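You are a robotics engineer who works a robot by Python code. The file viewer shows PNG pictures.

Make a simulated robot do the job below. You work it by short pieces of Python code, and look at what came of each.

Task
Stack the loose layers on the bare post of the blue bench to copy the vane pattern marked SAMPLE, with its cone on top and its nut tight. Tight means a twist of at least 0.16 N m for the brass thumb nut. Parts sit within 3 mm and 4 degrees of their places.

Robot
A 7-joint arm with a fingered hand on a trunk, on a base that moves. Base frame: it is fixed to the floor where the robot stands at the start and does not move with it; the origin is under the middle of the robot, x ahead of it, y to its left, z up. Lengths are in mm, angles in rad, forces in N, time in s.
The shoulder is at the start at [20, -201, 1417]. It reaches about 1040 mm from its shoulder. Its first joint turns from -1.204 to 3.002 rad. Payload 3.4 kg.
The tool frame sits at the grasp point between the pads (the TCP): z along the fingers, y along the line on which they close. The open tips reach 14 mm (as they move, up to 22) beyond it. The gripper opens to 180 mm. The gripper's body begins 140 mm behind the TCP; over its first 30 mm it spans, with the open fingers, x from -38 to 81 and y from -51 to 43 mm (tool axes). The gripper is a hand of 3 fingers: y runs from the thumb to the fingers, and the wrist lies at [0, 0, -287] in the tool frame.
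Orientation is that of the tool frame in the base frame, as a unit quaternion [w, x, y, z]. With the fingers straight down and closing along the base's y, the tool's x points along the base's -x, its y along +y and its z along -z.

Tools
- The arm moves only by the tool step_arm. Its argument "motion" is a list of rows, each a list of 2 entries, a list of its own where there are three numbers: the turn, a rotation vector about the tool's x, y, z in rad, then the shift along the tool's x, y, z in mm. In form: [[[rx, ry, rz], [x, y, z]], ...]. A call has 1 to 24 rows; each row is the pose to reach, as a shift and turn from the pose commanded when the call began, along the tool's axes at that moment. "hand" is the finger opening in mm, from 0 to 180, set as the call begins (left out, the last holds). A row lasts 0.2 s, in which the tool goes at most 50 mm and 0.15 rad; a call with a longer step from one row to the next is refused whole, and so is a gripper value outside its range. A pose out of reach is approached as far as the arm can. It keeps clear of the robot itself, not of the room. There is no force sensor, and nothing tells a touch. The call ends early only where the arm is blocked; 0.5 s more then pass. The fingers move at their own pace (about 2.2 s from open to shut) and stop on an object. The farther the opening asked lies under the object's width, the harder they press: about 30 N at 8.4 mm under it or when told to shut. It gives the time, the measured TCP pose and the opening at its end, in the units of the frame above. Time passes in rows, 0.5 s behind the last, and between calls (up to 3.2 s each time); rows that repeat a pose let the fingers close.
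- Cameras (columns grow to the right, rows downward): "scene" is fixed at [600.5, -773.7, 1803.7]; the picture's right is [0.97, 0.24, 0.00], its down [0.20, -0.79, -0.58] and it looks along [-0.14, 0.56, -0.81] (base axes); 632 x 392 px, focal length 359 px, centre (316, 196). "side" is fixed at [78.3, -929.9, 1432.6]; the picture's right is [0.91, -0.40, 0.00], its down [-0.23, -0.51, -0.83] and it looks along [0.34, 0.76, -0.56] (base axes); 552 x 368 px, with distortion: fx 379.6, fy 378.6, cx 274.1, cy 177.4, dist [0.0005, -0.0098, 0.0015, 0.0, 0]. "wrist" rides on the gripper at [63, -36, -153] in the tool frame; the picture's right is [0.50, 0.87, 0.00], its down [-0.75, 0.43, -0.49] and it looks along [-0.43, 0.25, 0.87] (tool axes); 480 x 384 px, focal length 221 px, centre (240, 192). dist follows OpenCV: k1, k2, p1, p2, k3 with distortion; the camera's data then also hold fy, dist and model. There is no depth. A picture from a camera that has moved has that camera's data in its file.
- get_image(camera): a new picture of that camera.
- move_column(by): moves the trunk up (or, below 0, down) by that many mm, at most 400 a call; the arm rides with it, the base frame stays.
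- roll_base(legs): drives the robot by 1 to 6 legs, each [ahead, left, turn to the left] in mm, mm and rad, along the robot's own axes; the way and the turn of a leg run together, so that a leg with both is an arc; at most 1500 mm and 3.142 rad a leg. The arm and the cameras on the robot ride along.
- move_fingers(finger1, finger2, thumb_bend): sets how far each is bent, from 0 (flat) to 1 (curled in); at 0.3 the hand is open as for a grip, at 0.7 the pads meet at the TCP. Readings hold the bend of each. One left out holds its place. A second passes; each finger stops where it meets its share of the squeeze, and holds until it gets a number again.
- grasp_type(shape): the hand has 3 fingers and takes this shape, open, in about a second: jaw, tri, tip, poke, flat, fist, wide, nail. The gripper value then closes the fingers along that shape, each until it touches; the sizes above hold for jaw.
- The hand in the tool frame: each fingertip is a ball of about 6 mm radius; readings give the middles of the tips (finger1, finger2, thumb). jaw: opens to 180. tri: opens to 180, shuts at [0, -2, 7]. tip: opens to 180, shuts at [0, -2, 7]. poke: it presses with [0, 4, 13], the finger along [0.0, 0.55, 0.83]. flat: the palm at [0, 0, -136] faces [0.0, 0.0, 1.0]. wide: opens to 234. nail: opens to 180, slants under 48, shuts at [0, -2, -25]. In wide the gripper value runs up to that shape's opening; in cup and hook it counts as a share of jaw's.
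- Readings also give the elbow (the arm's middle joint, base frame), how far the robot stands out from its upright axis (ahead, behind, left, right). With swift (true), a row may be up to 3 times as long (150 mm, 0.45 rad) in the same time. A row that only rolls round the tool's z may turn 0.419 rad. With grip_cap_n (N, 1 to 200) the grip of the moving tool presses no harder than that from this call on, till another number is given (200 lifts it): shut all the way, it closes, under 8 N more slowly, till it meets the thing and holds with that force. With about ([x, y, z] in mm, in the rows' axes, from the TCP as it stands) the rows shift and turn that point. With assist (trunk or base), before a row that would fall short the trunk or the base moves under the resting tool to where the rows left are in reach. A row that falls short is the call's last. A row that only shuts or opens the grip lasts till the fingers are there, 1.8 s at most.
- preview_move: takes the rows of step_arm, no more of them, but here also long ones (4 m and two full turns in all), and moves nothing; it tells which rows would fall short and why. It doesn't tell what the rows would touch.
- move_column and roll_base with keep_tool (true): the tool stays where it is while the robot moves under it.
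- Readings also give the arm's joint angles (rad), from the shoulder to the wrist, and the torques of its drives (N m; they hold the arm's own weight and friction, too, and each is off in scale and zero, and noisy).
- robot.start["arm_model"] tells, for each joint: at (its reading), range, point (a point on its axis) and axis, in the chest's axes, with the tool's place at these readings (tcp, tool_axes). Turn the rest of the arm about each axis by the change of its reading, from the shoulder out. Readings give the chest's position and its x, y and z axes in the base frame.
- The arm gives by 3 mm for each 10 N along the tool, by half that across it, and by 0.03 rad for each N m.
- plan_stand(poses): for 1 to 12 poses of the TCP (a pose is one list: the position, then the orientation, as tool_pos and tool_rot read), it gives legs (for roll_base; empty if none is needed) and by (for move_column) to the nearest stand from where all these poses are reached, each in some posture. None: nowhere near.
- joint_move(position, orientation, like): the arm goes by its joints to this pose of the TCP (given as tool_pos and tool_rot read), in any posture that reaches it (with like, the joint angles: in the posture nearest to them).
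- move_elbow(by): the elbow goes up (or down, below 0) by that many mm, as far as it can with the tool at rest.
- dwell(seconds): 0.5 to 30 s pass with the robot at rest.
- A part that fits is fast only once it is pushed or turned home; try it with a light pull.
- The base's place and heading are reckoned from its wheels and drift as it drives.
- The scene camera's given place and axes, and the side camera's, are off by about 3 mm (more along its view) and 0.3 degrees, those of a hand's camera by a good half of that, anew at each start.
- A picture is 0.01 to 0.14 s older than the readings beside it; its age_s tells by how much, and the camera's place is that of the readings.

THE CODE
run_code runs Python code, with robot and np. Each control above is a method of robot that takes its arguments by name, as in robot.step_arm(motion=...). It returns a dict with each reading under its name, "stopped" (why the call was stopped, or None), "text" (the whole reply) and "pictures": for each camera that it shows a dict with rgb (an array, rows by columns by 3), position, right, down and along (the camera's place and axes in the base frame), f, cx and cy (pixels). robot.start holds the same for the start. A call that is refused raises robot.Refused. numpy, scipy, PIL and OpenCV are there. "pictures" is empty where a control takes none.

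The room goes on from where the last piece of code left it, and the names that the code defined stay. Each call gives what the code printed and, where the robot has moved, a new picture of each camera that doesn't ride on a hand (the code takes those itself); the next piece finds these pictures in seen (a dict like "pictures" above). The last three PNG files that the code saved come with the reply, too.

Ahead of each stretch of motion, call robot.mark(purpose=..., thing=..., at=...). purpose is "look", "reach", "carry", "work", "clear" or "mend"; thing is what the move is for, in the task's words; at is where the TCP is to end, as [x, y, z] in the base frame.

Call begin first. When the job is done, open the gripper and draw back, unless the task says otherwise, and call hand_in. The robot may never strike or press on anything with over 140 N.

Request:
begin()

```text
The code runs in /workdir/runs/start0.
t: 0.0
tool_pos: [329.9, -552.2, 1197.9]
tool_rot: [0.0, -0.001, 1.0, 0.0]
width: 179.8
shape: jaw
bend: [0.3, 0.3, 0.3]
fingertips: [[83.5, 48.7, 6.4], [-83.0, 48.4, 7.8], [-0.3, -96.7, 7.6]]
joint angles: [1.538, 1.787, -1.333, 2.162, 1.686, -1.74, -1.187]
joint torques: [5.01, 1.09, 9.68, -0.92, -0.86, -0.08, -0.01]
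elbow: [-32.5, -584.7, 1426.0]
trunk travel left (down, up): [-523.0, 20.0]
robot x, y, heading: [-1.1, -1.7, -0.003]
stands out: [422.0, 258.0, 239.0, 661.0]
chest position: [1.2, -10.2, 1415.7]
chest axes: [[1.0, 0.0, -0.0011], [0.0, 1.0, 0.0064], [0.0011, -0.0064, 1.0]]
at 0 s; pictures: scene, side
```

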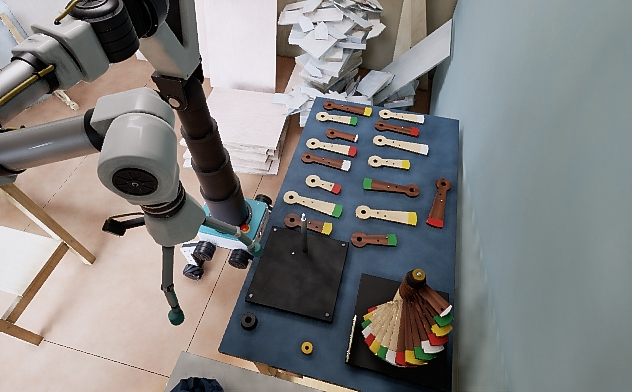

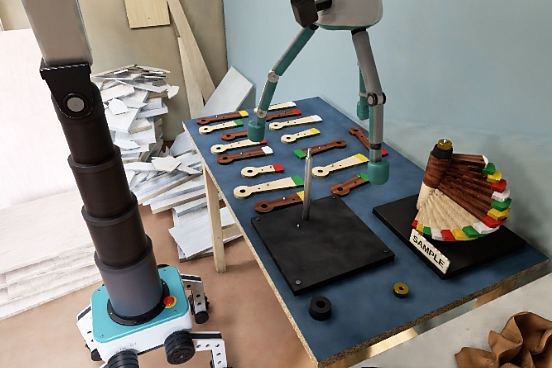

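```python
from PIL import Image
import cv2, json
print(robot.start.keys())
for k,v in robot.start.items():
    if k not in('pictures','text'): print(k,v)
for c,p in robot.start['pictures'].items():
    print(c,{k:(v if k!='rgb' else v.shape) for k,v in p.items()})
def save(img,name,scale=1,box=None):
    im=Image.fromarray(img)
    if box: im=im.crop(box)
    im=im.resize((int(im.width*scale),int(im.height*scale)),Image.LANCZOS)
    im.save(name)
P0=robot.start['pictures']
save(P0['scene']['rgb'],'a.png',4.5,(210,85,480,392))
save(P0['side']['rgb'],'b.png',4,(170,80,552,368))
w=robot.get_image(camera='wrist')
print(w.keys())
print({k:(v if k!='rgb' else v.shape) for k,v in w['pictures']['wrist'].items()})
save(w['pictures']['wrist']['rgb'],'c.png',2.5)
```

```text
dict_keys(['stopped', 'text', 't', 'tool_pos', 'tool_rot', 'width', 'shape', 'bend', 'fingertips', 'joint angles', 'joint torques', 'elbow', 'trunk travel left (down, up)', 'robot x, y, heading', 'stands out', 'chest position', 'chest axes', 'pictures', 'arm_model'])
stopped None
t 0.0
tool_pos [329.9, -552.2, 1197.9]
tool_rot [0.0, -0.001, 1.0, 0.0]
width 179.8
shape jaw
bend [0.3, 0.3, 0.3]
fingertips [[83.5, 48.7, 6.4], [-83.0, 48.4, 7.8], [-0.3, -96.7, 7.6]]
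joint angles [1.538, 1.787, -1.333, 2.162, 1.686, -1.74, -1.187]
joint torques [5.01, 1.09, 9.68, -0.92, -0.86, -0.08, -0.01]
elbow [-32.5, -584.7, 1426.0]
trunk travel left (down, up) [-523.0, 20.0]
robot x, y, heading [-1.1, -1.7, -0.003]
stands out [422.0, 258.0, 239.0, 661.0]
chest position [1.2, -10.2, 1415.7]
chest axes [[1.0, 0.0, -0.0011], [0.0, 1.0, 0.0064], [0.0011, -0.0064, 1.0]]
arm_model {'at': [1.53798, 1.78774, -1.33273, 2.16316, 1.68616, -1.73974, -1.18647], 'range': [[-1.15192, 2.96706], [-0.40143, 2.56563], [-2.56563, 2.56563], [0.03491, 2.51327], [-2.86234, 2.86234], [-2.00713, 2.00713], [-3.00197, 3.00197]], 'point': [[18.7, -117.0, 1.3], [18.7, -192.0, 1.8], [-6.1, -304.7, 3.3], [-33.3, -574.4, 13.5], [81.9, -561.8, 36.2], [327.4, -533.2, 76.8], [327.5, -533.9, 21.8]], 'axis': [[0.0, -1.0, 0.0064], [-0.0319, -0.0064, -0.9995], [-0.2151, -0.9765, 0.0131], [-0.1993, 0.057, 0.9783], [0.9132, 0.3728, 0.1643], [0.3759, -0.9266, 0.0129], [0.0013, -0.0134, -0.9999]], 'slides': [False, False, False, False, False, False, False], 'tcp': [327.8, -537.0, -210.4], 'tool_axes': [[-1.0, -0.001, -0.0013], [-0.001, 0.9999, -0.0134], [0.0013, -0.0134, -0.9999]]}
scene {'position': array([ 600.5, -773.7, 1803.7]), 'right': array([0.9705, 0.2409, 0.    ]), 'down': array([ 0.1959, -0.7893, -0.5819]), 'along': array([-0.1402,  0.5647, -0.8133]), 'f': 359.3, 'cx': 316.0, 'cy': 196.0, 'age_s': 0.044, 'rgb': (392, 632, 3)}
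wrist {'position': array([ 267.4, -588.7, 1351.3]), 'right': array([-5.010e-01,  8.654e-01, -7.000e-04]), 'down': array([0.7537, 0.4366, 0.4913]), 'along': array([ 0.4255,  0.2457, -0.871 ]), 'f': 220.7, 'cx': 240.0, 'cy': 192.0, 'age_s': 0.05, 'rgb': (384, 480, 3)}
side {'position': array([  78.3, -929.9, 1432.6]), 'right': array([ 0.9144, -0.4048,  0.    ]), 'down': array([-0.2251, -0.5085, -0.8311]), 'along': array([ 0.3364,  0.76  , -0.5561]), 'f': 379.6, 'cx': 274.1, 'cy': 177.4, 'fy': 378.6, 'dist': array([ 0.0005, -0.0098,  0.0015,  0.    ,  0.    ]), 'model': 'radial', 'age_s': 0.032, 'rgb': (368, 552, 3)}
dict_keys(['stopped', 'text', 'taken', 'pictures'])
{'position': array([ 267.4, -588.7, 1351.3]), 'right': array([-5.010e-01,  8.654e-01, -7.000e-04]), 'down': array([0.7537, 0.4366, 0.4913]), 'along': array([ 0.4255,  0.2457, -0.871 ]), 'f': 220.7, 'cx': 240.0, 'cy': 192.0, 'age_s': 0.05, 'rgb': (384, 480, 3)}
at 0 s; pictures: a.png, b.png, c.png
```

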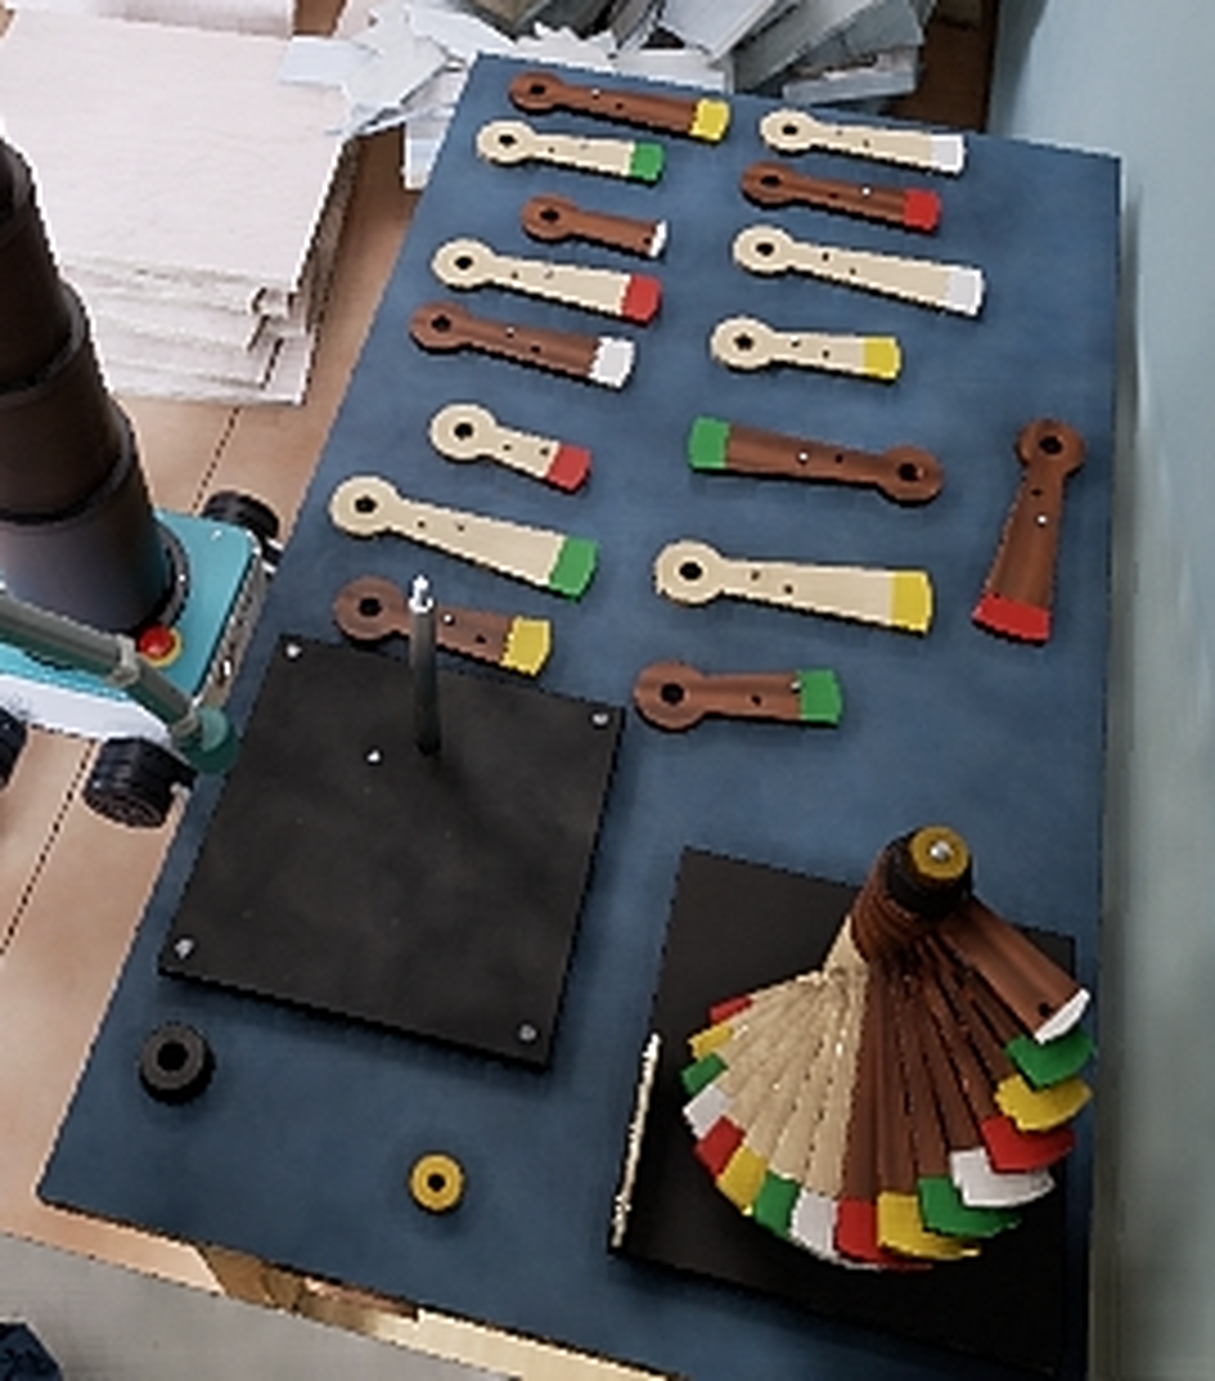

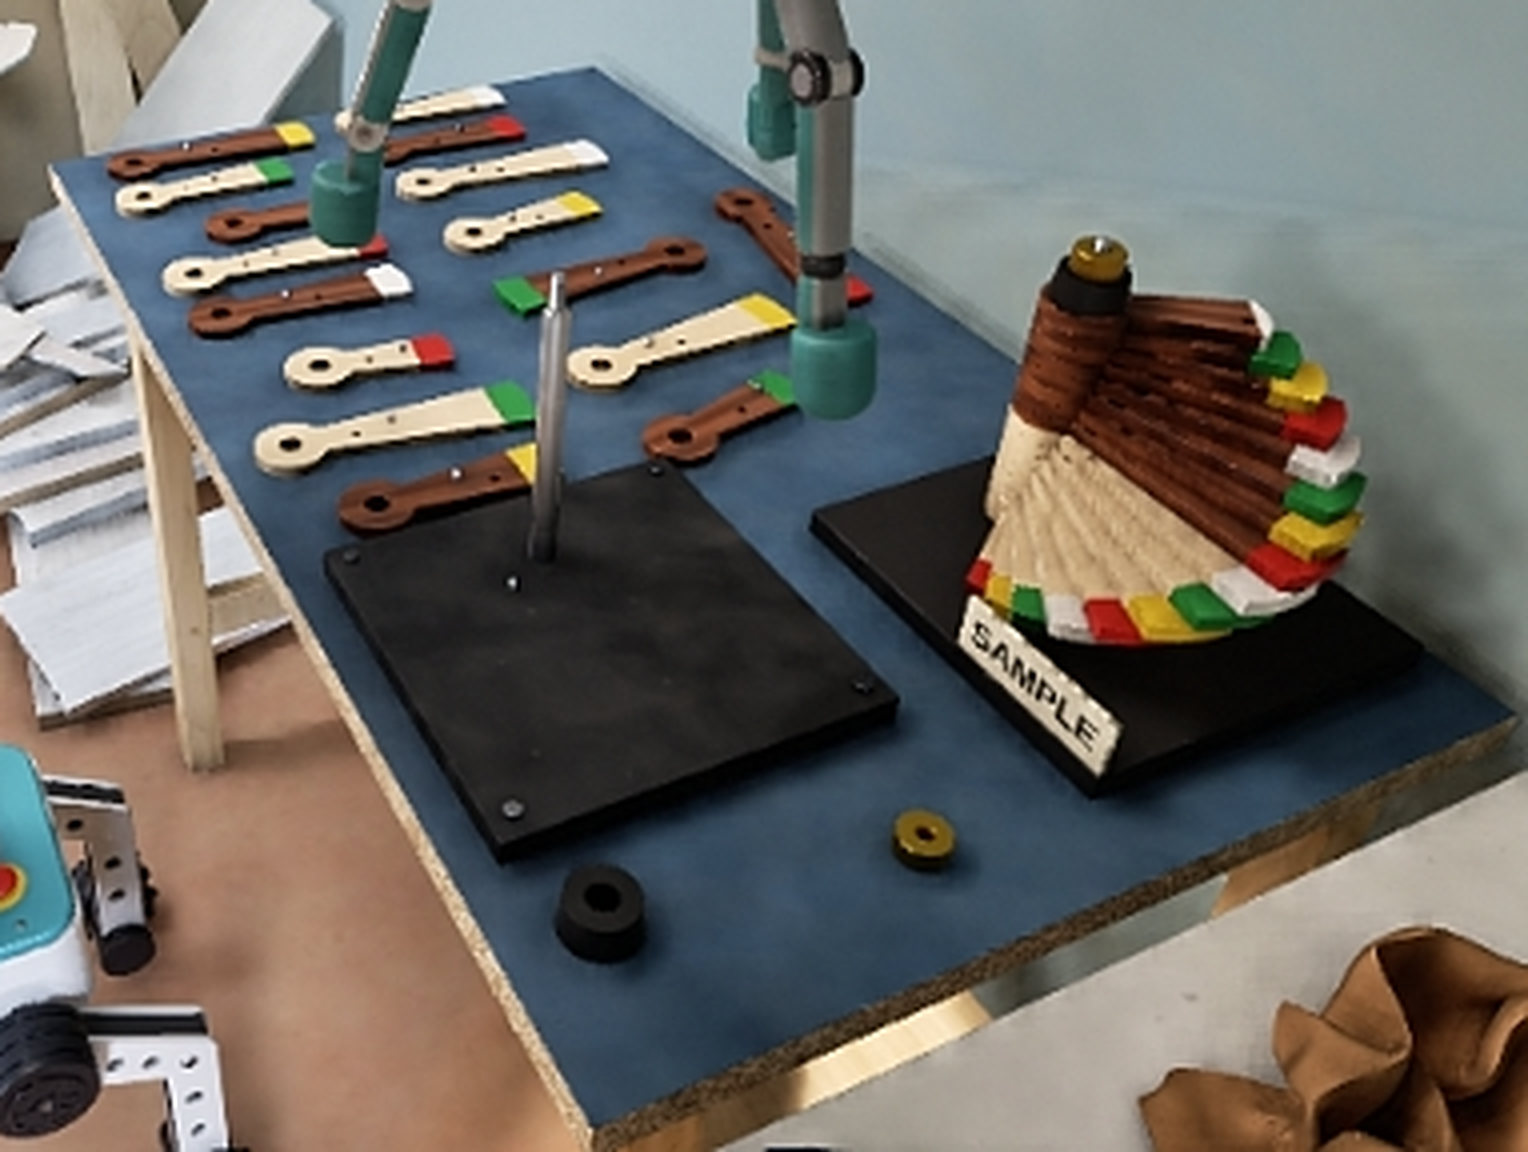

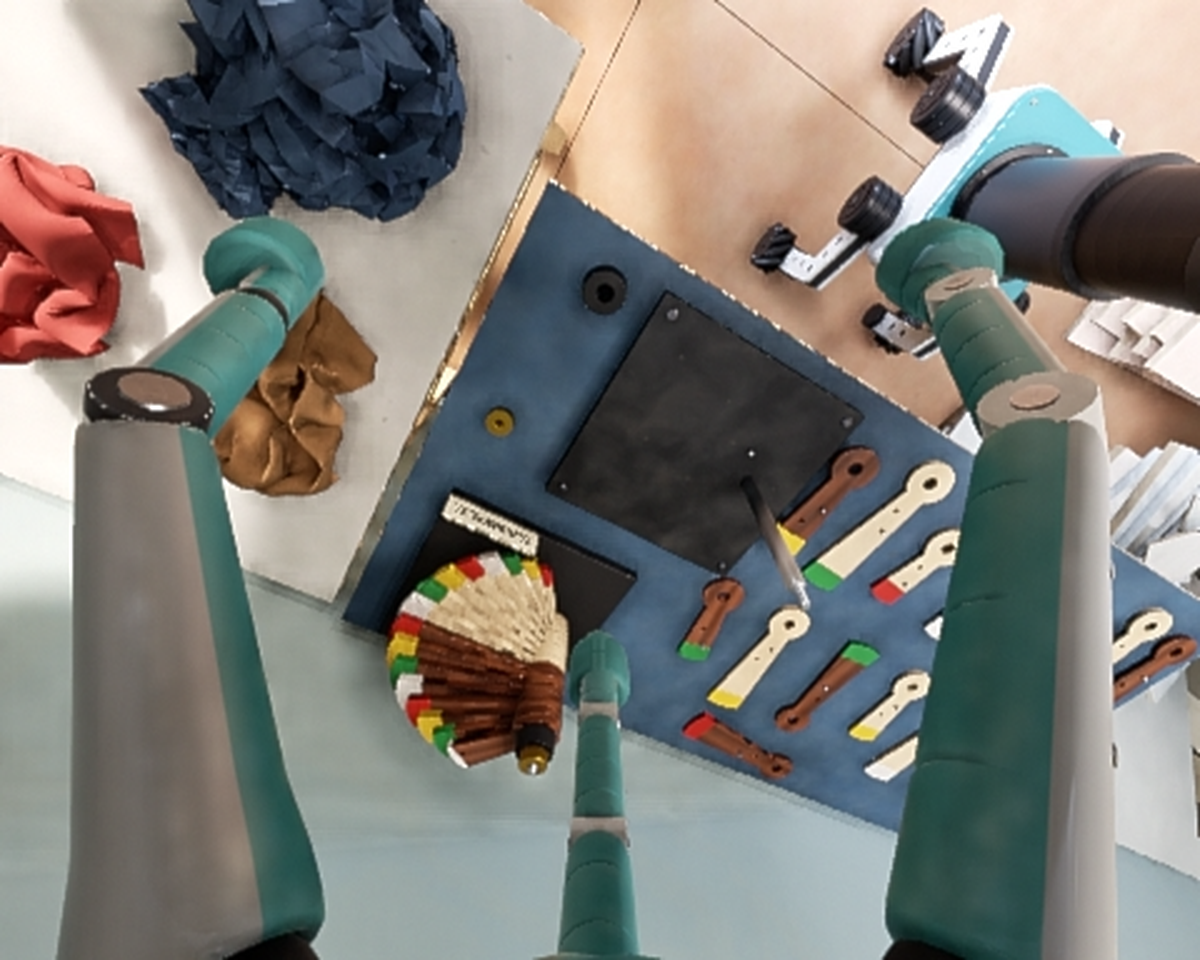

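```python
W0=w['pictures']['wrist']
def savec(img,name,scale,box,grid=10,interp=Image.BICUBIC):
    from PIL import ImageDraw
    im=Image.fromarray(img).crop(box)
    im=im.resize((int(im.width*scale),int(im.height*scale)),interp)
    d=ImageDraw.Draw(im)
    if grid:
        for x in range((box[0]//grid+1)*grid,box[2],grid):
            X=(x-box[0])*scale; d.line([(X,0),(X,8)],fill=(255,255,0)); d.text((X+2,8),str(x),fill=(255,255,0))
        for y in range((box[1]//grid+1)*grid,box[3],grid):
            Y=(y-box[1])*scale; d.line([(0,Y),(8,Y)],fill=(255,255,0)); d.text((10,Y-4),str(y),fill=(255,255,0))
    im.save(name)
savec(P0['scene']['rgb'],'a.png',8,(275,90,465,260))
savec(P0['scene']['rgb'],'b.png',10,(340,255,465,392))
savec(P0['side']['rgb'],'c.png',9,(365,125,540,290))
```

```text
at 0 s; pictures: a.png, b.png, c.png
```

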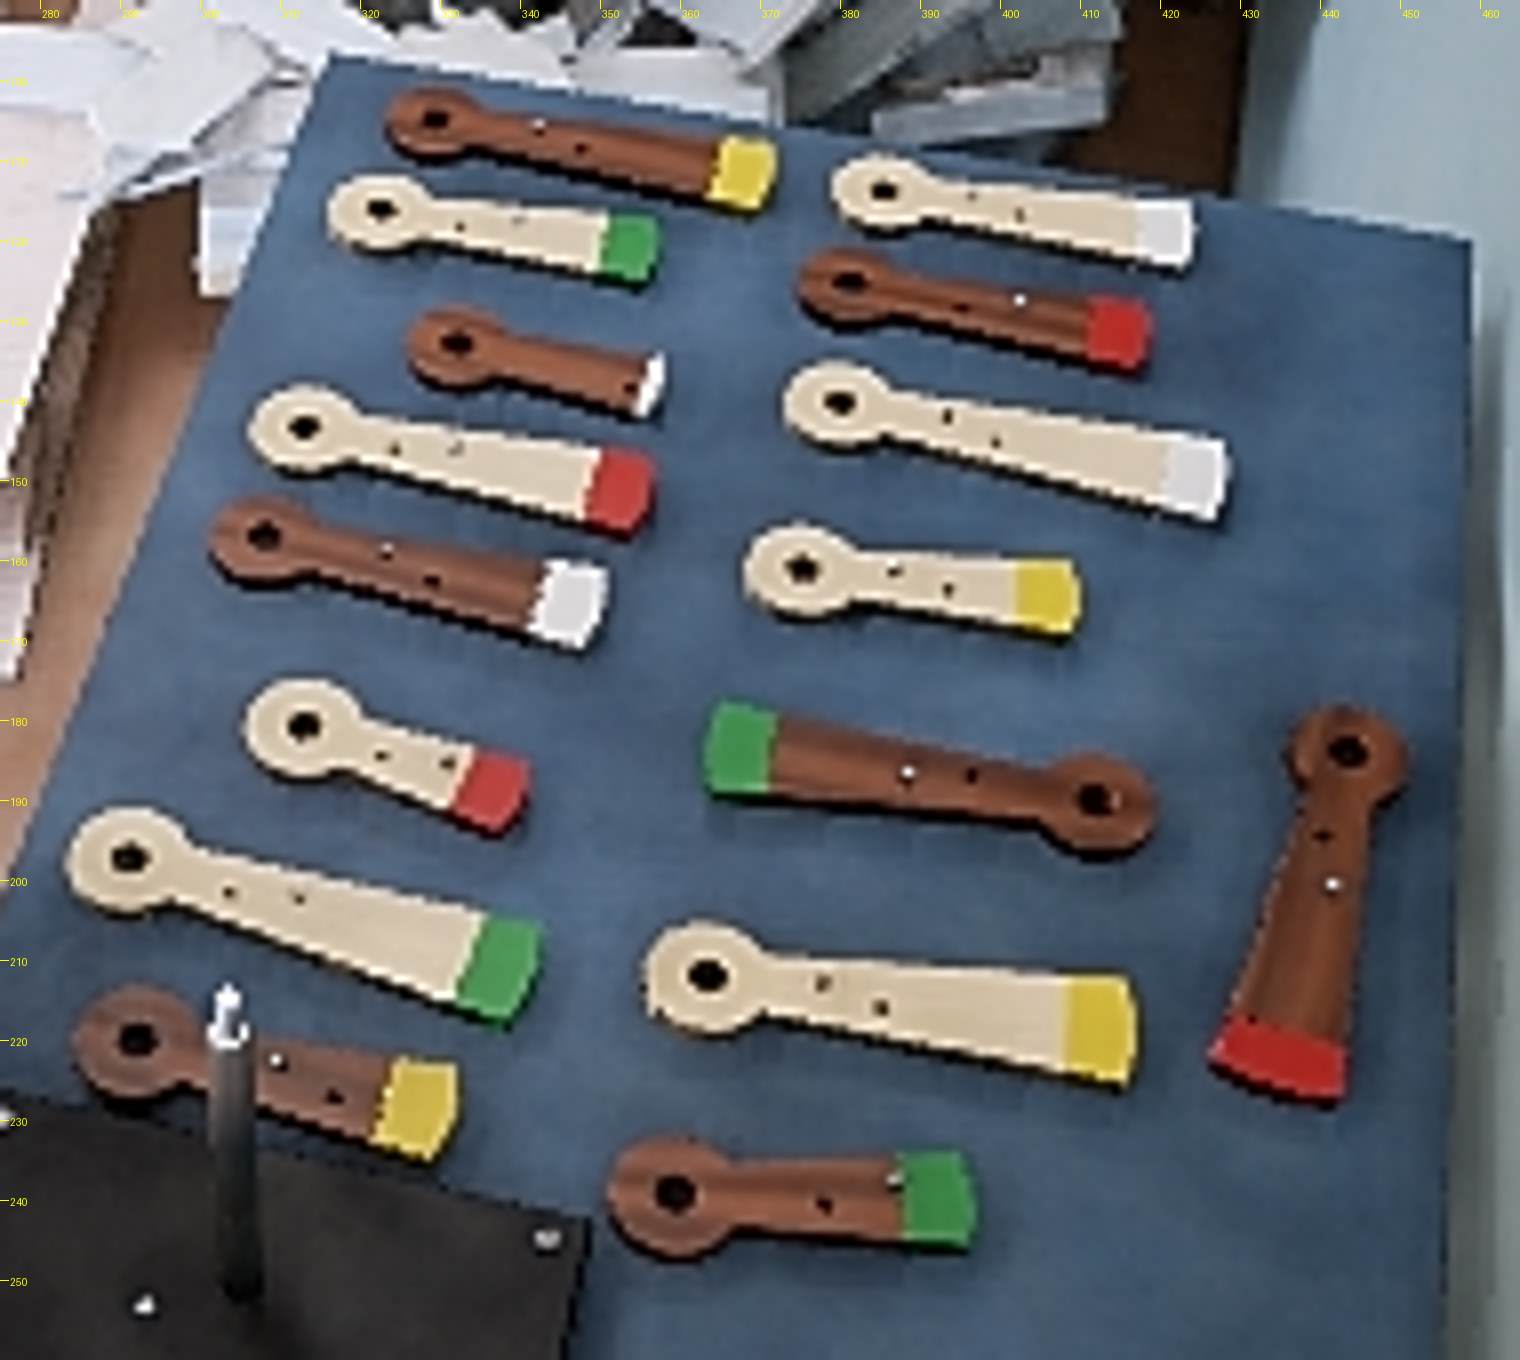

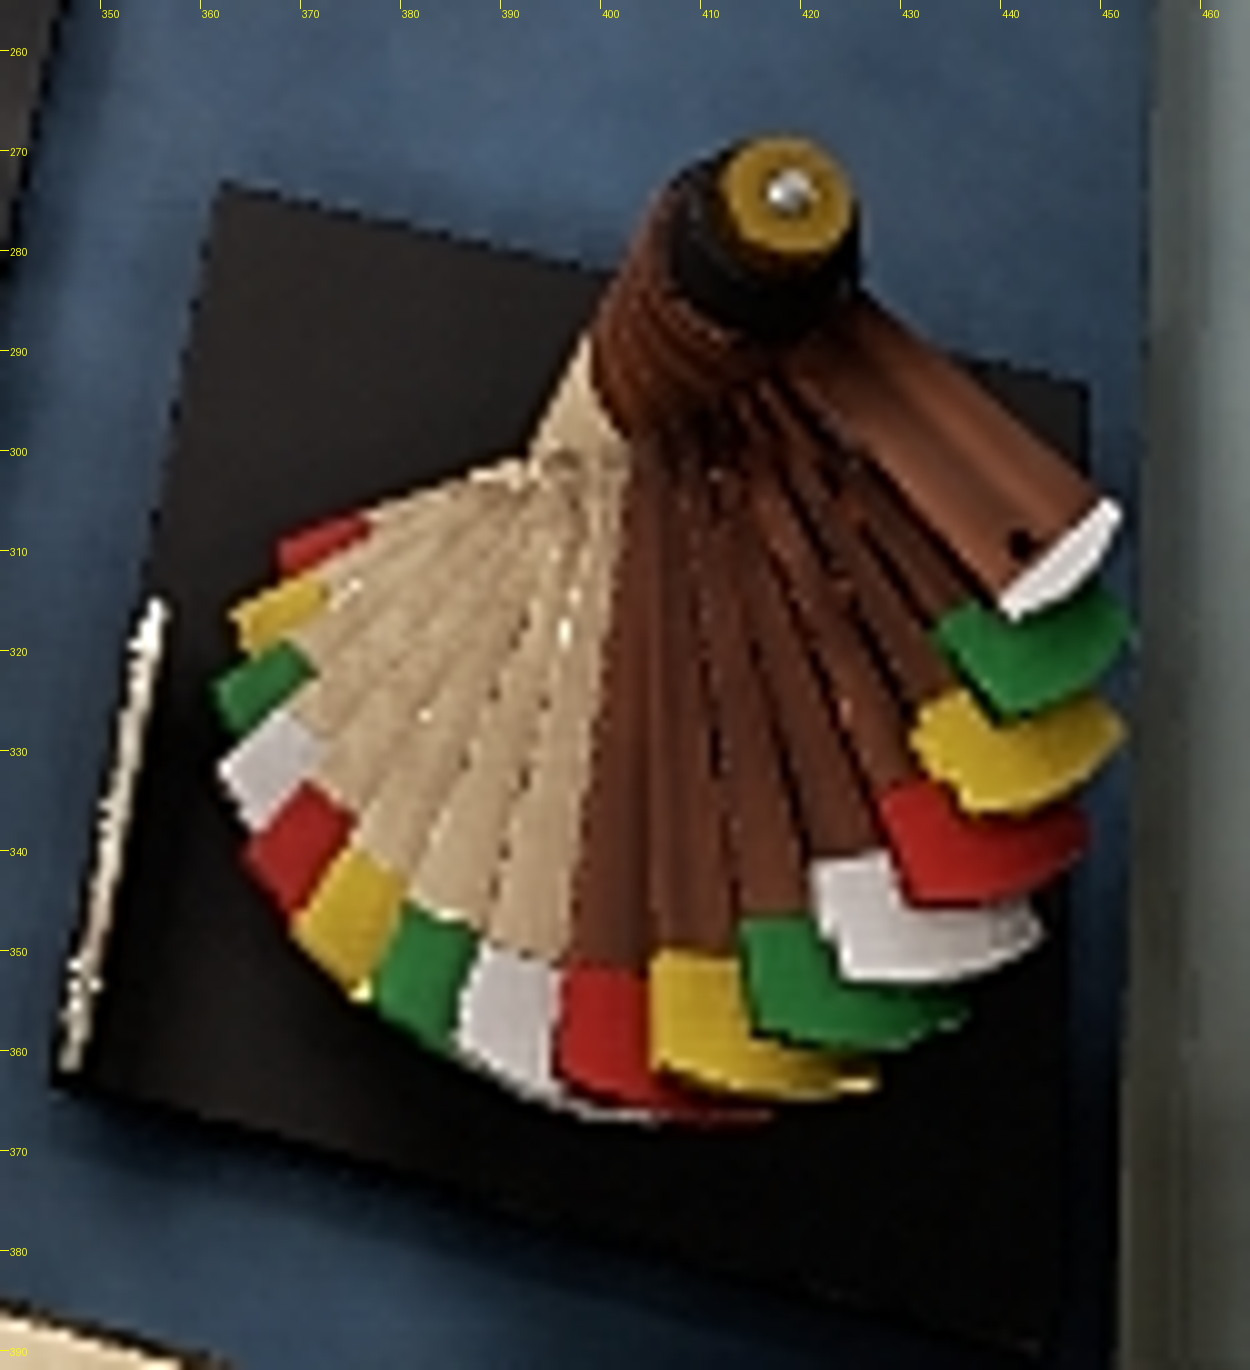

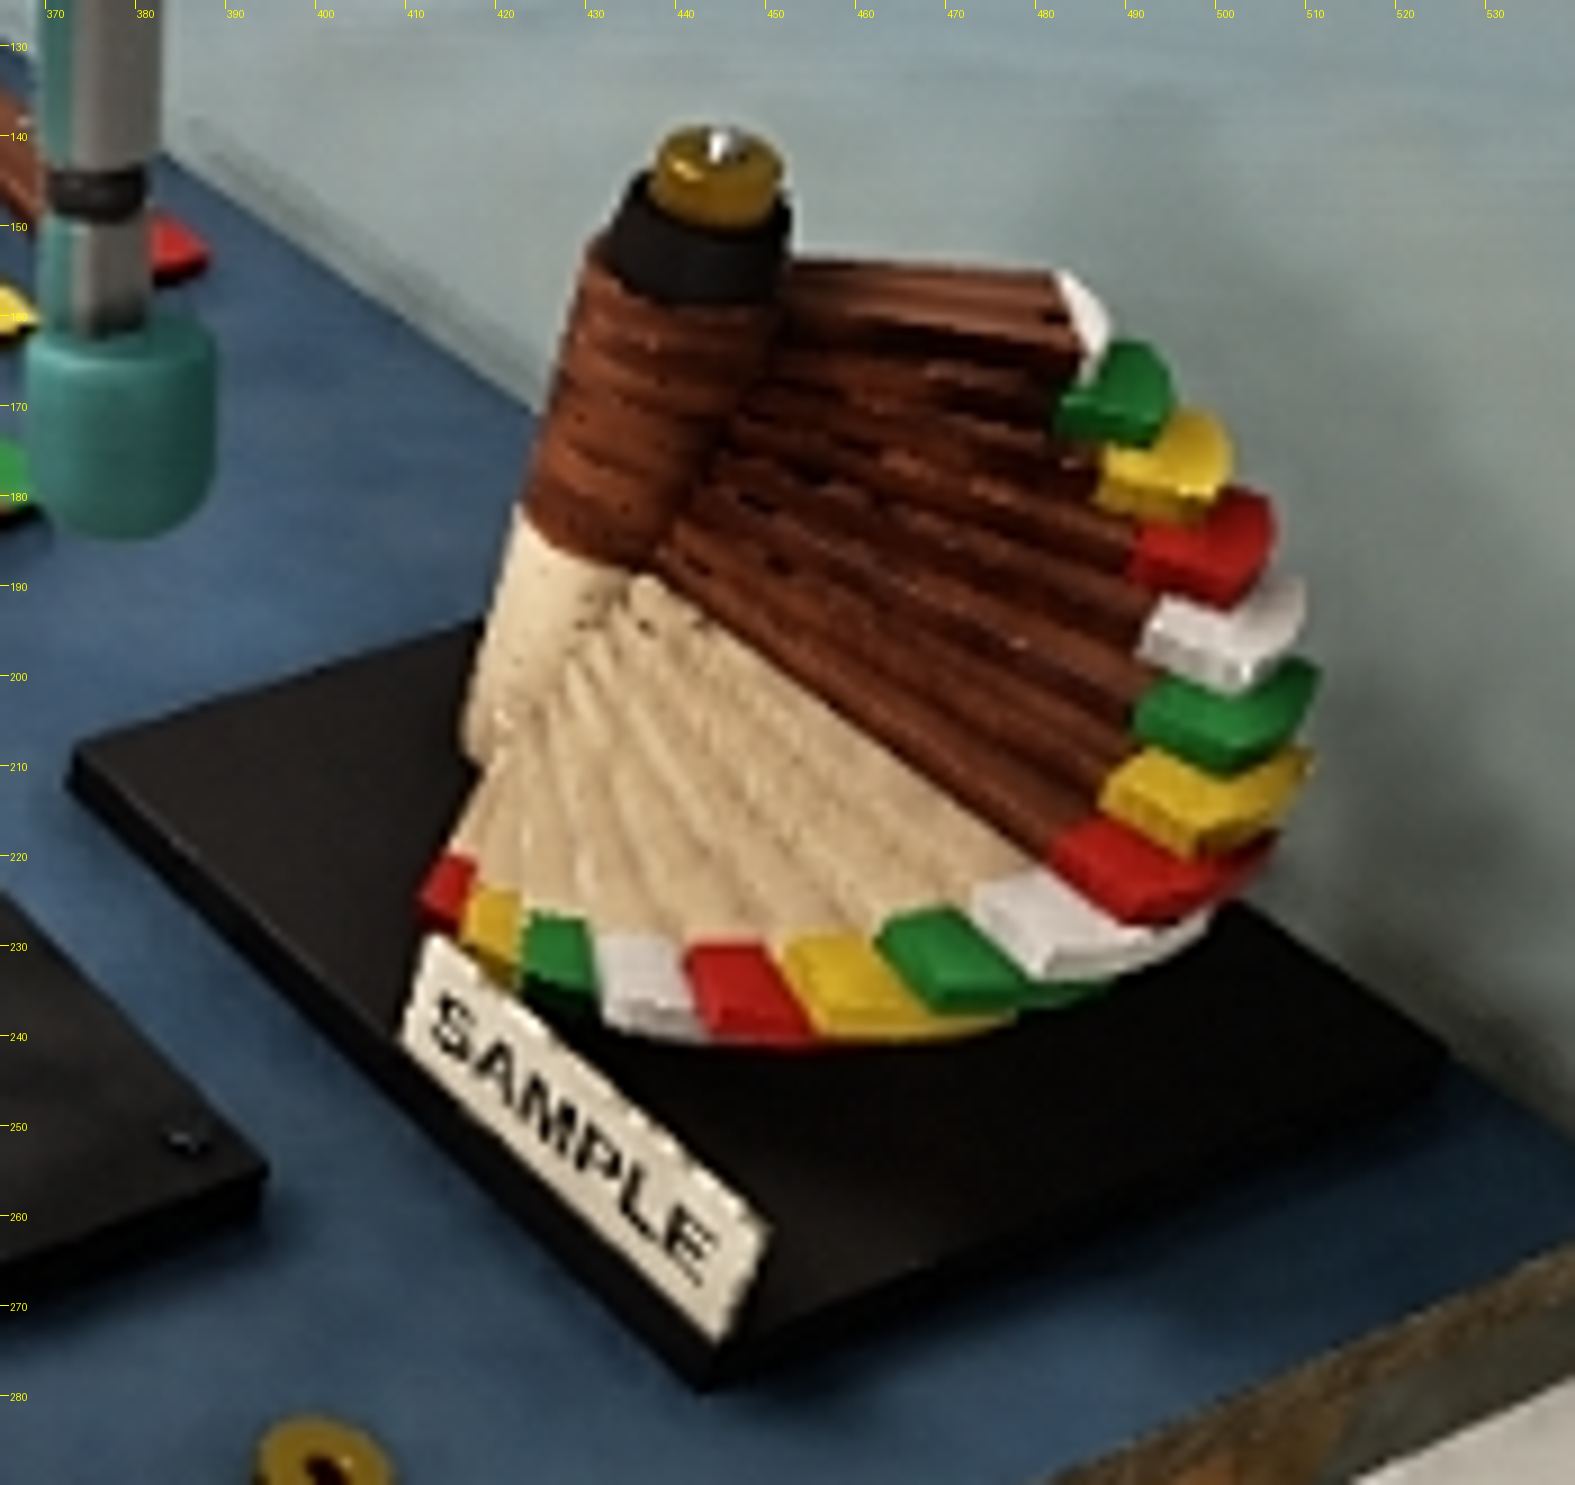

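```python
savec(P0['side']['rgb'],'a.png',7.5,(190,95,395,225))
savec(P0['side']['rgb'],'b.png',8,(240,135,425,330))
savec(P0['scene']['rgb'],'c.png',10,(230,205,360,365))
```

```text
at 0 s; pictures: a.png, b.png, c.png
```

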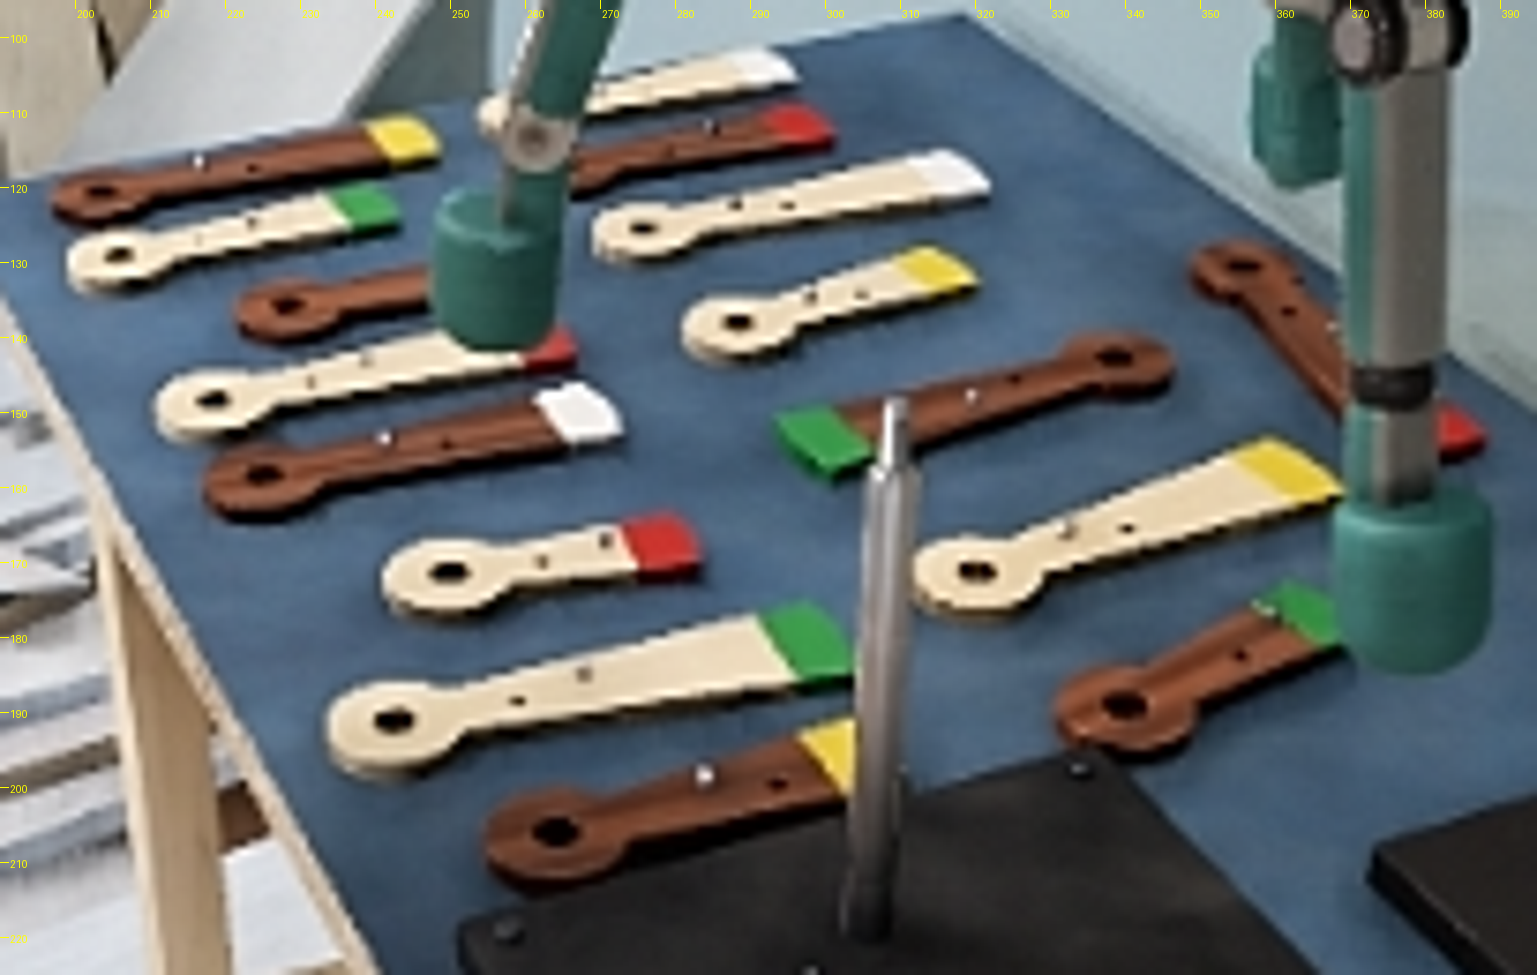

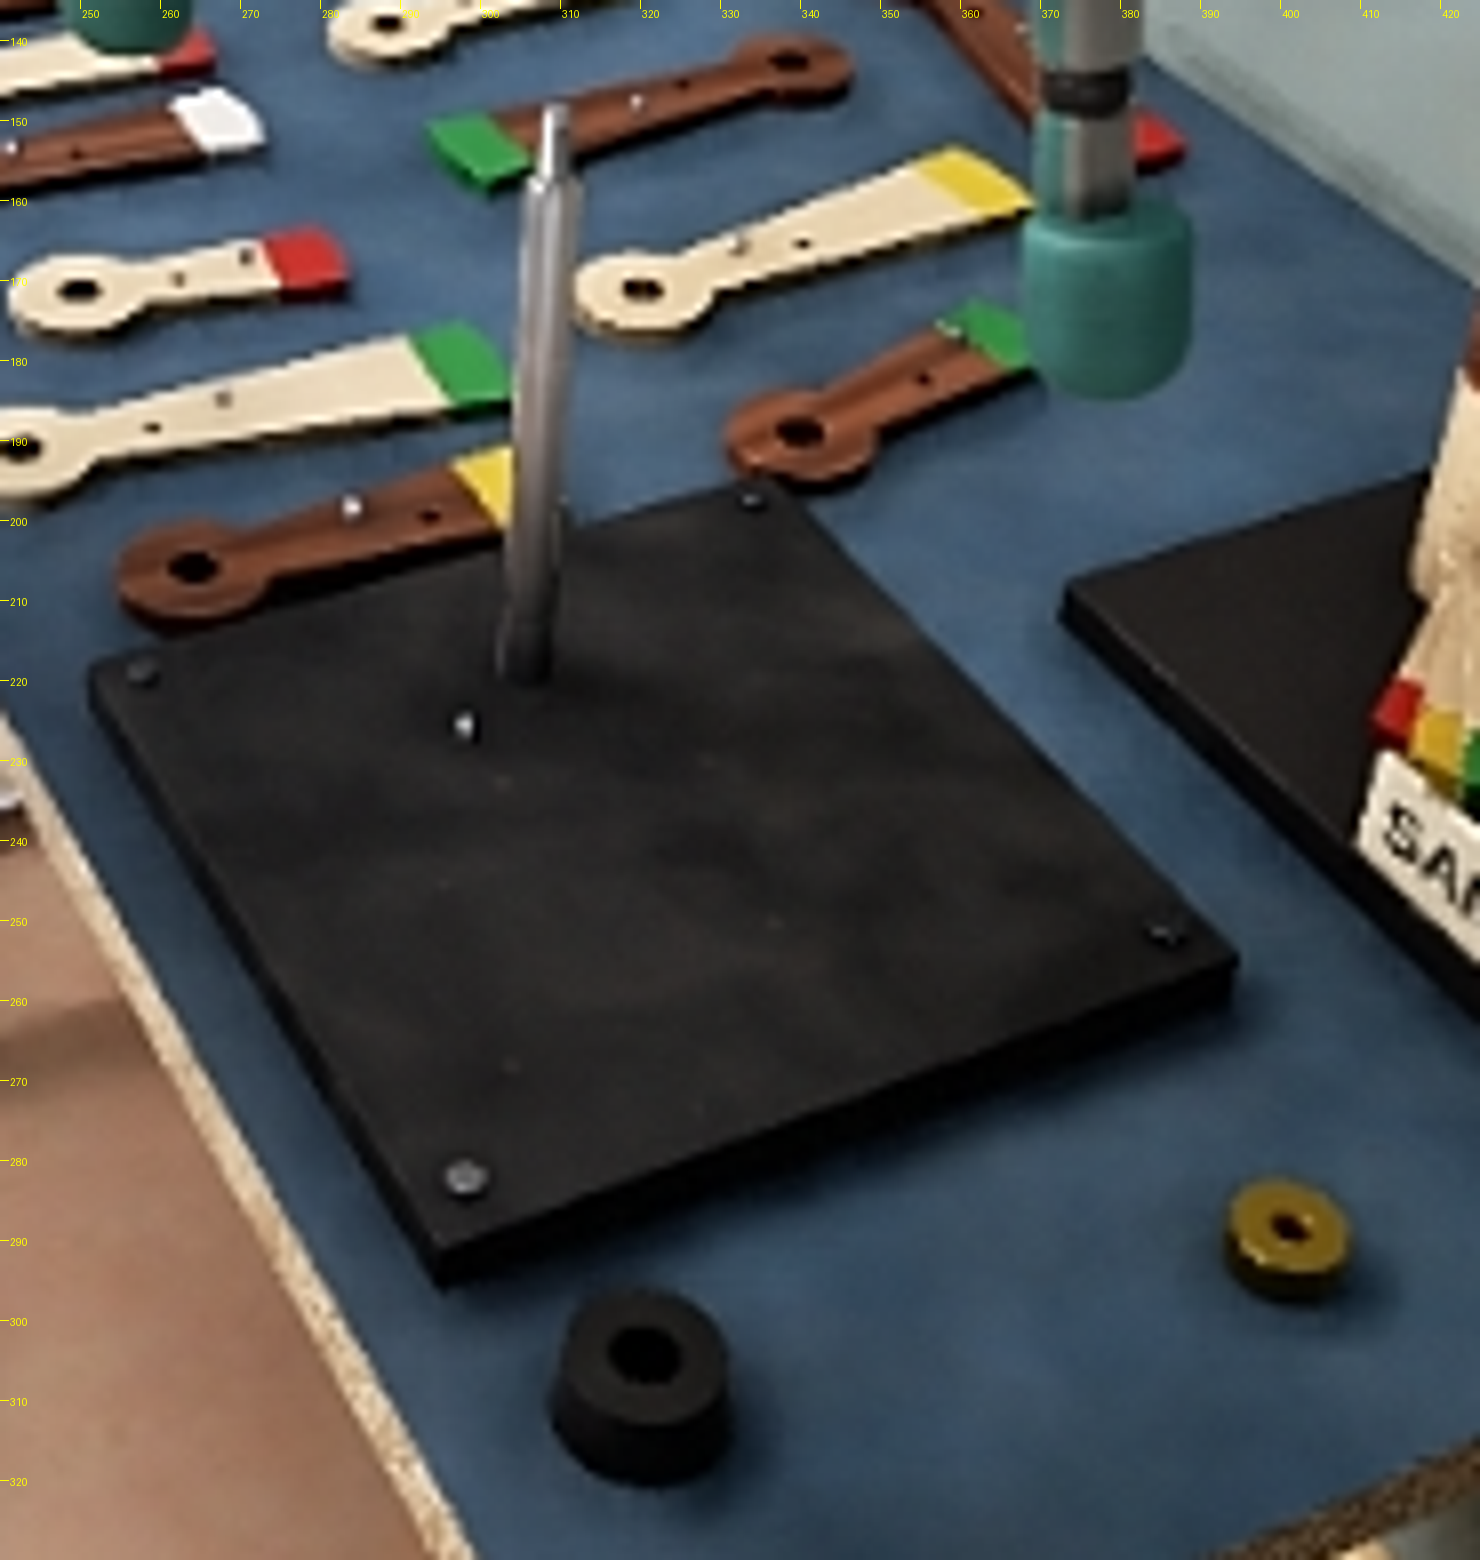

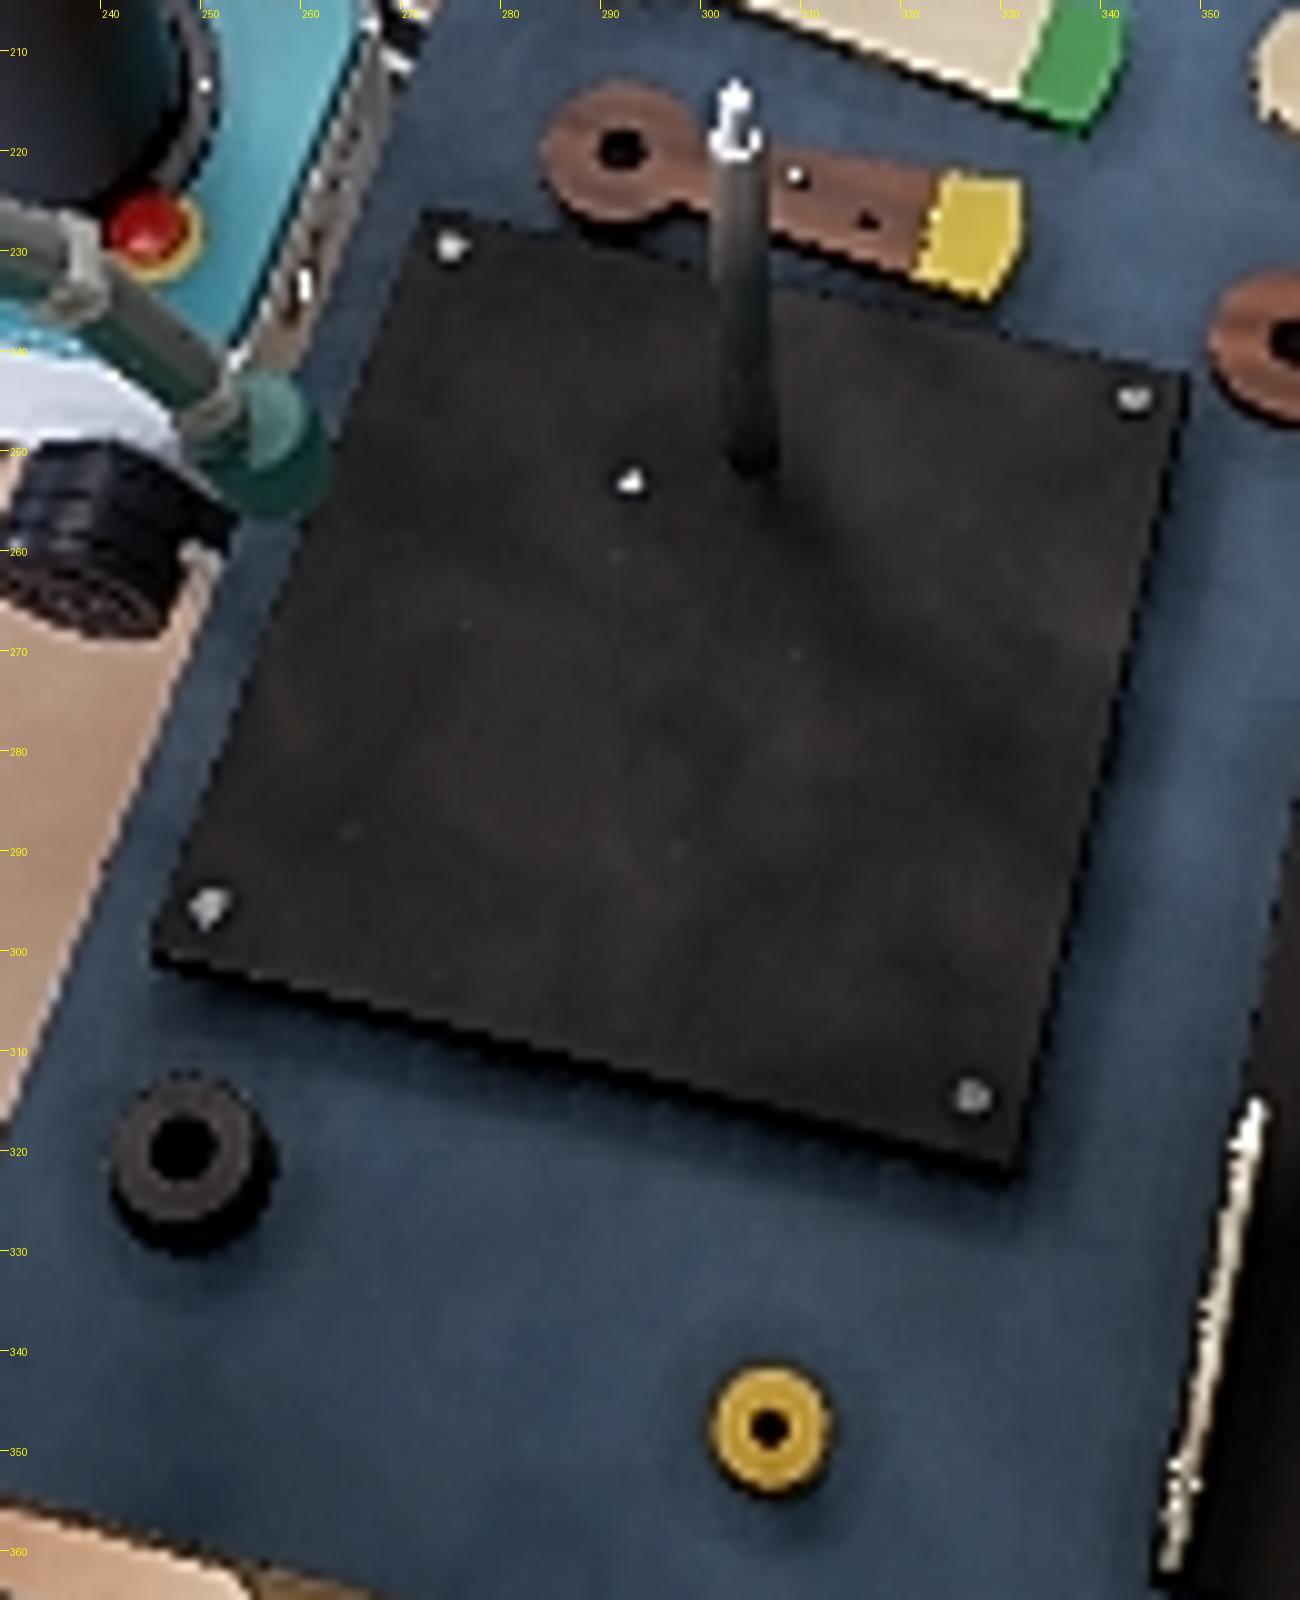

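```python
from scipy.optimize import least_squares
from scipy.spatial.transform import Rotation as Rot
np.set_printoptions(precision=2,suppress=True,linewidth=160)
def proj(c,X):
    X=np.asarray(X,float)-c['position']
    x=X@c['right'];y=X@c['down'];z=X@c['along']
    x=x/z;y=y/z
    if 'dist' in c:
        k1,k2,p1,p2,k3=c['dist'];r2=x*x+y*y
        g=1+k1*r2+k2*r2*r2+k3*r2**3
        x,y=x*g+2*p1*x*y+p2*(r2+2*x*x),y*g+p1*(r2+2*y*y)+2*p2*x*y
    return np.stack([c['cx']+c['f']*x,c['cy']+c.get('fy',c['f'])*y],-1)
def ray(c,uv):
    uv=np.asarray(uv,float)
    x0=(uv[...,0]-c['cx'])/c['f'];y0=(uv[...,1]-c['cy'])/c.get('fy',c['f'])
    x,y=x0,y0
    if 'dist' in c:
        k1,k2,p1,p2,k3=c['dist']
        for _ in range(8):
            r2=x*x+y*y;g=1+k1*r2+k2*r2*r2+k3*r2**3
            x,y=(x0-2*p1*x*y-p2*(r2+2*x*x))/g,(y0-p1*(r2+2*y*y)-2*p2*x*y)/g
    d=x[...,None]*c['right']+y[...,None]*c['down']+c['along']
    return d/np.linalg.norm(d,axis=-1,keepdims=True)
def onz(c,uv,z):
    d=ray(c,uv);t=(z-c['position'][2])/d[...,2]
    return c['position']+d*t[...,None]
def tri(obs):
    A=np.zeros((3,3));b=np.zeros(3)
    for c,uv in obs:
        d=ray(c,uv);M=np.eye(3)-np.outer(d,d);A+=M;b+=M@c['position']
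    X=np.linalg.solve(A,b)
    return X,[proj(c,X)-np.array(uv) for c,uv in obs]
SC=P0['scene'];SD=P0['side']
sa=lambda x,y:(275+x/8,90+y/8)
sb=lambda x,y:(340+x/10,255+y/10)
scc=lambda x,y:(230+x/10,205+y/10)
da=lambda x,y:(190+x/7.5,95+y/7.5)
db=lambda x,y:(240+x/8,135+y/8)
dc=lambda x,y:(365+x/9,125+y/9)
pts={'DY_long':(sa(435,119),da(101,191)),'LG_short':(sa(381,208),da(119,255)),'DW_short':(sa(457,343),da(287,305)),
'LR_long':(sa(304,427),da(214,398)),'DW_long':(sa(264,536),da(263,474)),'LR_short':(sa(304,725),da(450,571)),
'LG_long':(sa(129,858),da(394,720)),'DY_short':(sa(138,1039),da(556,831)),'LW_long':(sa(840,402),da(643,228)),
'LY_short':(sa(803,568),da(738,322)),'DG_long':(sa(1095,799),da(1114,357)),'DR_long':(sa(1347,750),da(1242,264)),
'LY_long':(sa(708,975),da(977,570)),'DG_short':(sa(676,1193),da(1126,705)),
'posttop':(scc(735,92),db(557,108)),'postsh':(scc(735,140),db(551,184)),'postbase':(scc(755,458),db(524,670)),'pin0':(scc(631,481),db(464,722)),
's1':(scc(452,245),db(142,671)),'s2':(scc(1134,398),db(753,498)),'s3':(scc(971,1096),db(1165,932)),'s4':(scc(209,905),db(465,1176)),
'c1':(scc(422,210),db(88,668)),'c2':(scc(1190,374),db(775,474)),'c3':(scc(1022,1168),db(1240,959)),'c4':(scc(152,950),db(440,1252)),
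'cone':(scc(184,1148),db(645,1355)),'nut':(scc(770,1427),db(1290,1226)),
'smp_top':(sb(789,190),dc(722,135)),'smp_c1':(sb(220,182),dc(75,748)),'smp_c4':(sb(52,1075),dc(705,1355)),
'tabA':(sa(330,54),da(-20,180)),'tabB':(sa(1472,238),da(965,14))}
T={}
for k,(a,b) in pts.items():
    X,r=tri([(SC,a),(SD,b)]);T[k]=X;print(k,X,r)
```

```text
DY_long [368.77 386.16 808.46] [array([-0.29, -0.51]), array([0.49, 0.43])]
LG_short [357.53 312.77 808.46] [array([-0.23, -0.39]), array([0.39, 0.34])]
DW_short [415.6  227.79 809.06] [array([-0.27, -0.48]), array([0.47, 0.4 ])]
LR_long [357.45 154.13 810.1 ] [array([-0.25, -0.44]), array([0.45, 0.39])]
DW_long [356.87  82.05 810.52] [array([-0.21, -0.38]), array([0.39, 0.33])]
LR_short [402.2  -21.   810.58] [array([-0.17, -0.32]), array([0.33, 0.28])]
LG_long [ 347.24 -107.08  809.23] [array([-0.2, -0.4]), array([0.42, 0.35])]
DY_short [ 376.42 -193.39  809.52] [array([-0.15, -0.31]), array([0.33, 0.28])]
LW_long [602.04 233.23 809.6 ] [array([-0.31, -0.62]), array([0.54, 0.47])]
LY_short [600.61 122.69 811.17] [array([-0.27, -0.55]), array([0.49, 0.42])]
DG_long [741.87  22.33 811.52] [array([-0.3 , -0.63]), array([0.56, 0.44])]
DR_long [845.34  73.65 813.92] [array([-0.32, -0.66]), array([0.56, 0.43])]
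LY_long [ 595.76 -107.87  811.59] [array([-0.2 , -0.44]), array([0.42, 0.33])]
DG_short [ 600.66 -211.33  811.14] [array([-0.17, -0.41]), array([0.39, 0.31])]
posttop [ 447.2  -292.09 1018.91] [array([-0.13, -0.27]), array([0.28, 0.23])]
postsh [ 446.56 -292.02  994.69] [array([-0.1 , -0.19]), array([0.2 , 0.17])]
postbase [ 447.61 -293.52  816.94] [array([-0.23, -0.59]), array([0.61, 0.49])]
pin0 [ 415.   -314.29  824.21] [array([-0.13, -0.32]), array([0.34, 0.28])]
s1 [ 336.64 -246.9   819.46] [array([-0.09, -0.18]), array([0.21, 0.18])]
s2 [ 556.44 -249.14  821.75] [array([-0.12, -0.26]), array([0.26, 0.21])]
s3 [ 555.88 -468.9   820.9 ] [array([-0.03, -0.05]), array([0.06, 0.05])]
s4 [ 336.55 -468.65  822.19] [array([-0.04, -0.13]), array([0.15, 0.13])]
c1 [ 322.79 -235.6   816.8 ] [array([-0.08, -0.15]), array([0.18, 0.15])]
c2 [ 572.01 -236.65  819.51] [array([-0.  ,  0.06]), array([-0.05, -0.03])]
c3 [ 573.1  -482.19  815.13] [array([-0.08, -0.26]), array([0.27, 0.2 ])]
c4 [ 323.19 -482.06  814.14] [array([-0.06, -0.2 ]), array([0.23, 0.2 ])]
cone [ 352.49 -533.24  819.41] [array([-0.03, -0.08]), array([0.1 , 0.09])]
nut [ 523.93 -562.84  815.35] [array([-0.05, -0.19]), array([0.21, 0.16])]
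smp_top [ 749.9  -385.89 1020.04] [array([-0.36, -0.94]), array([0.87, 0.53])]
smp_c1 [ 627.79 -325.82  817.85] [array([-0.06, -0.1 ]), array([0.1 , 0.08])]
smp_c4 [ 626.82 -573.14  816.07] [array([-0.13, -0.57]), array([0.59, 0.4 ])]
tabA [309.73 404.22 820.71] [array([0.12, 0.27]), array([-0.25, -0.21])]
tabB [896.65 432.33 801.45] [array([-0.25, -0.49]), array([0.38, 0.33])]
at 0 s; pictures: none, as the robot has not moved
```

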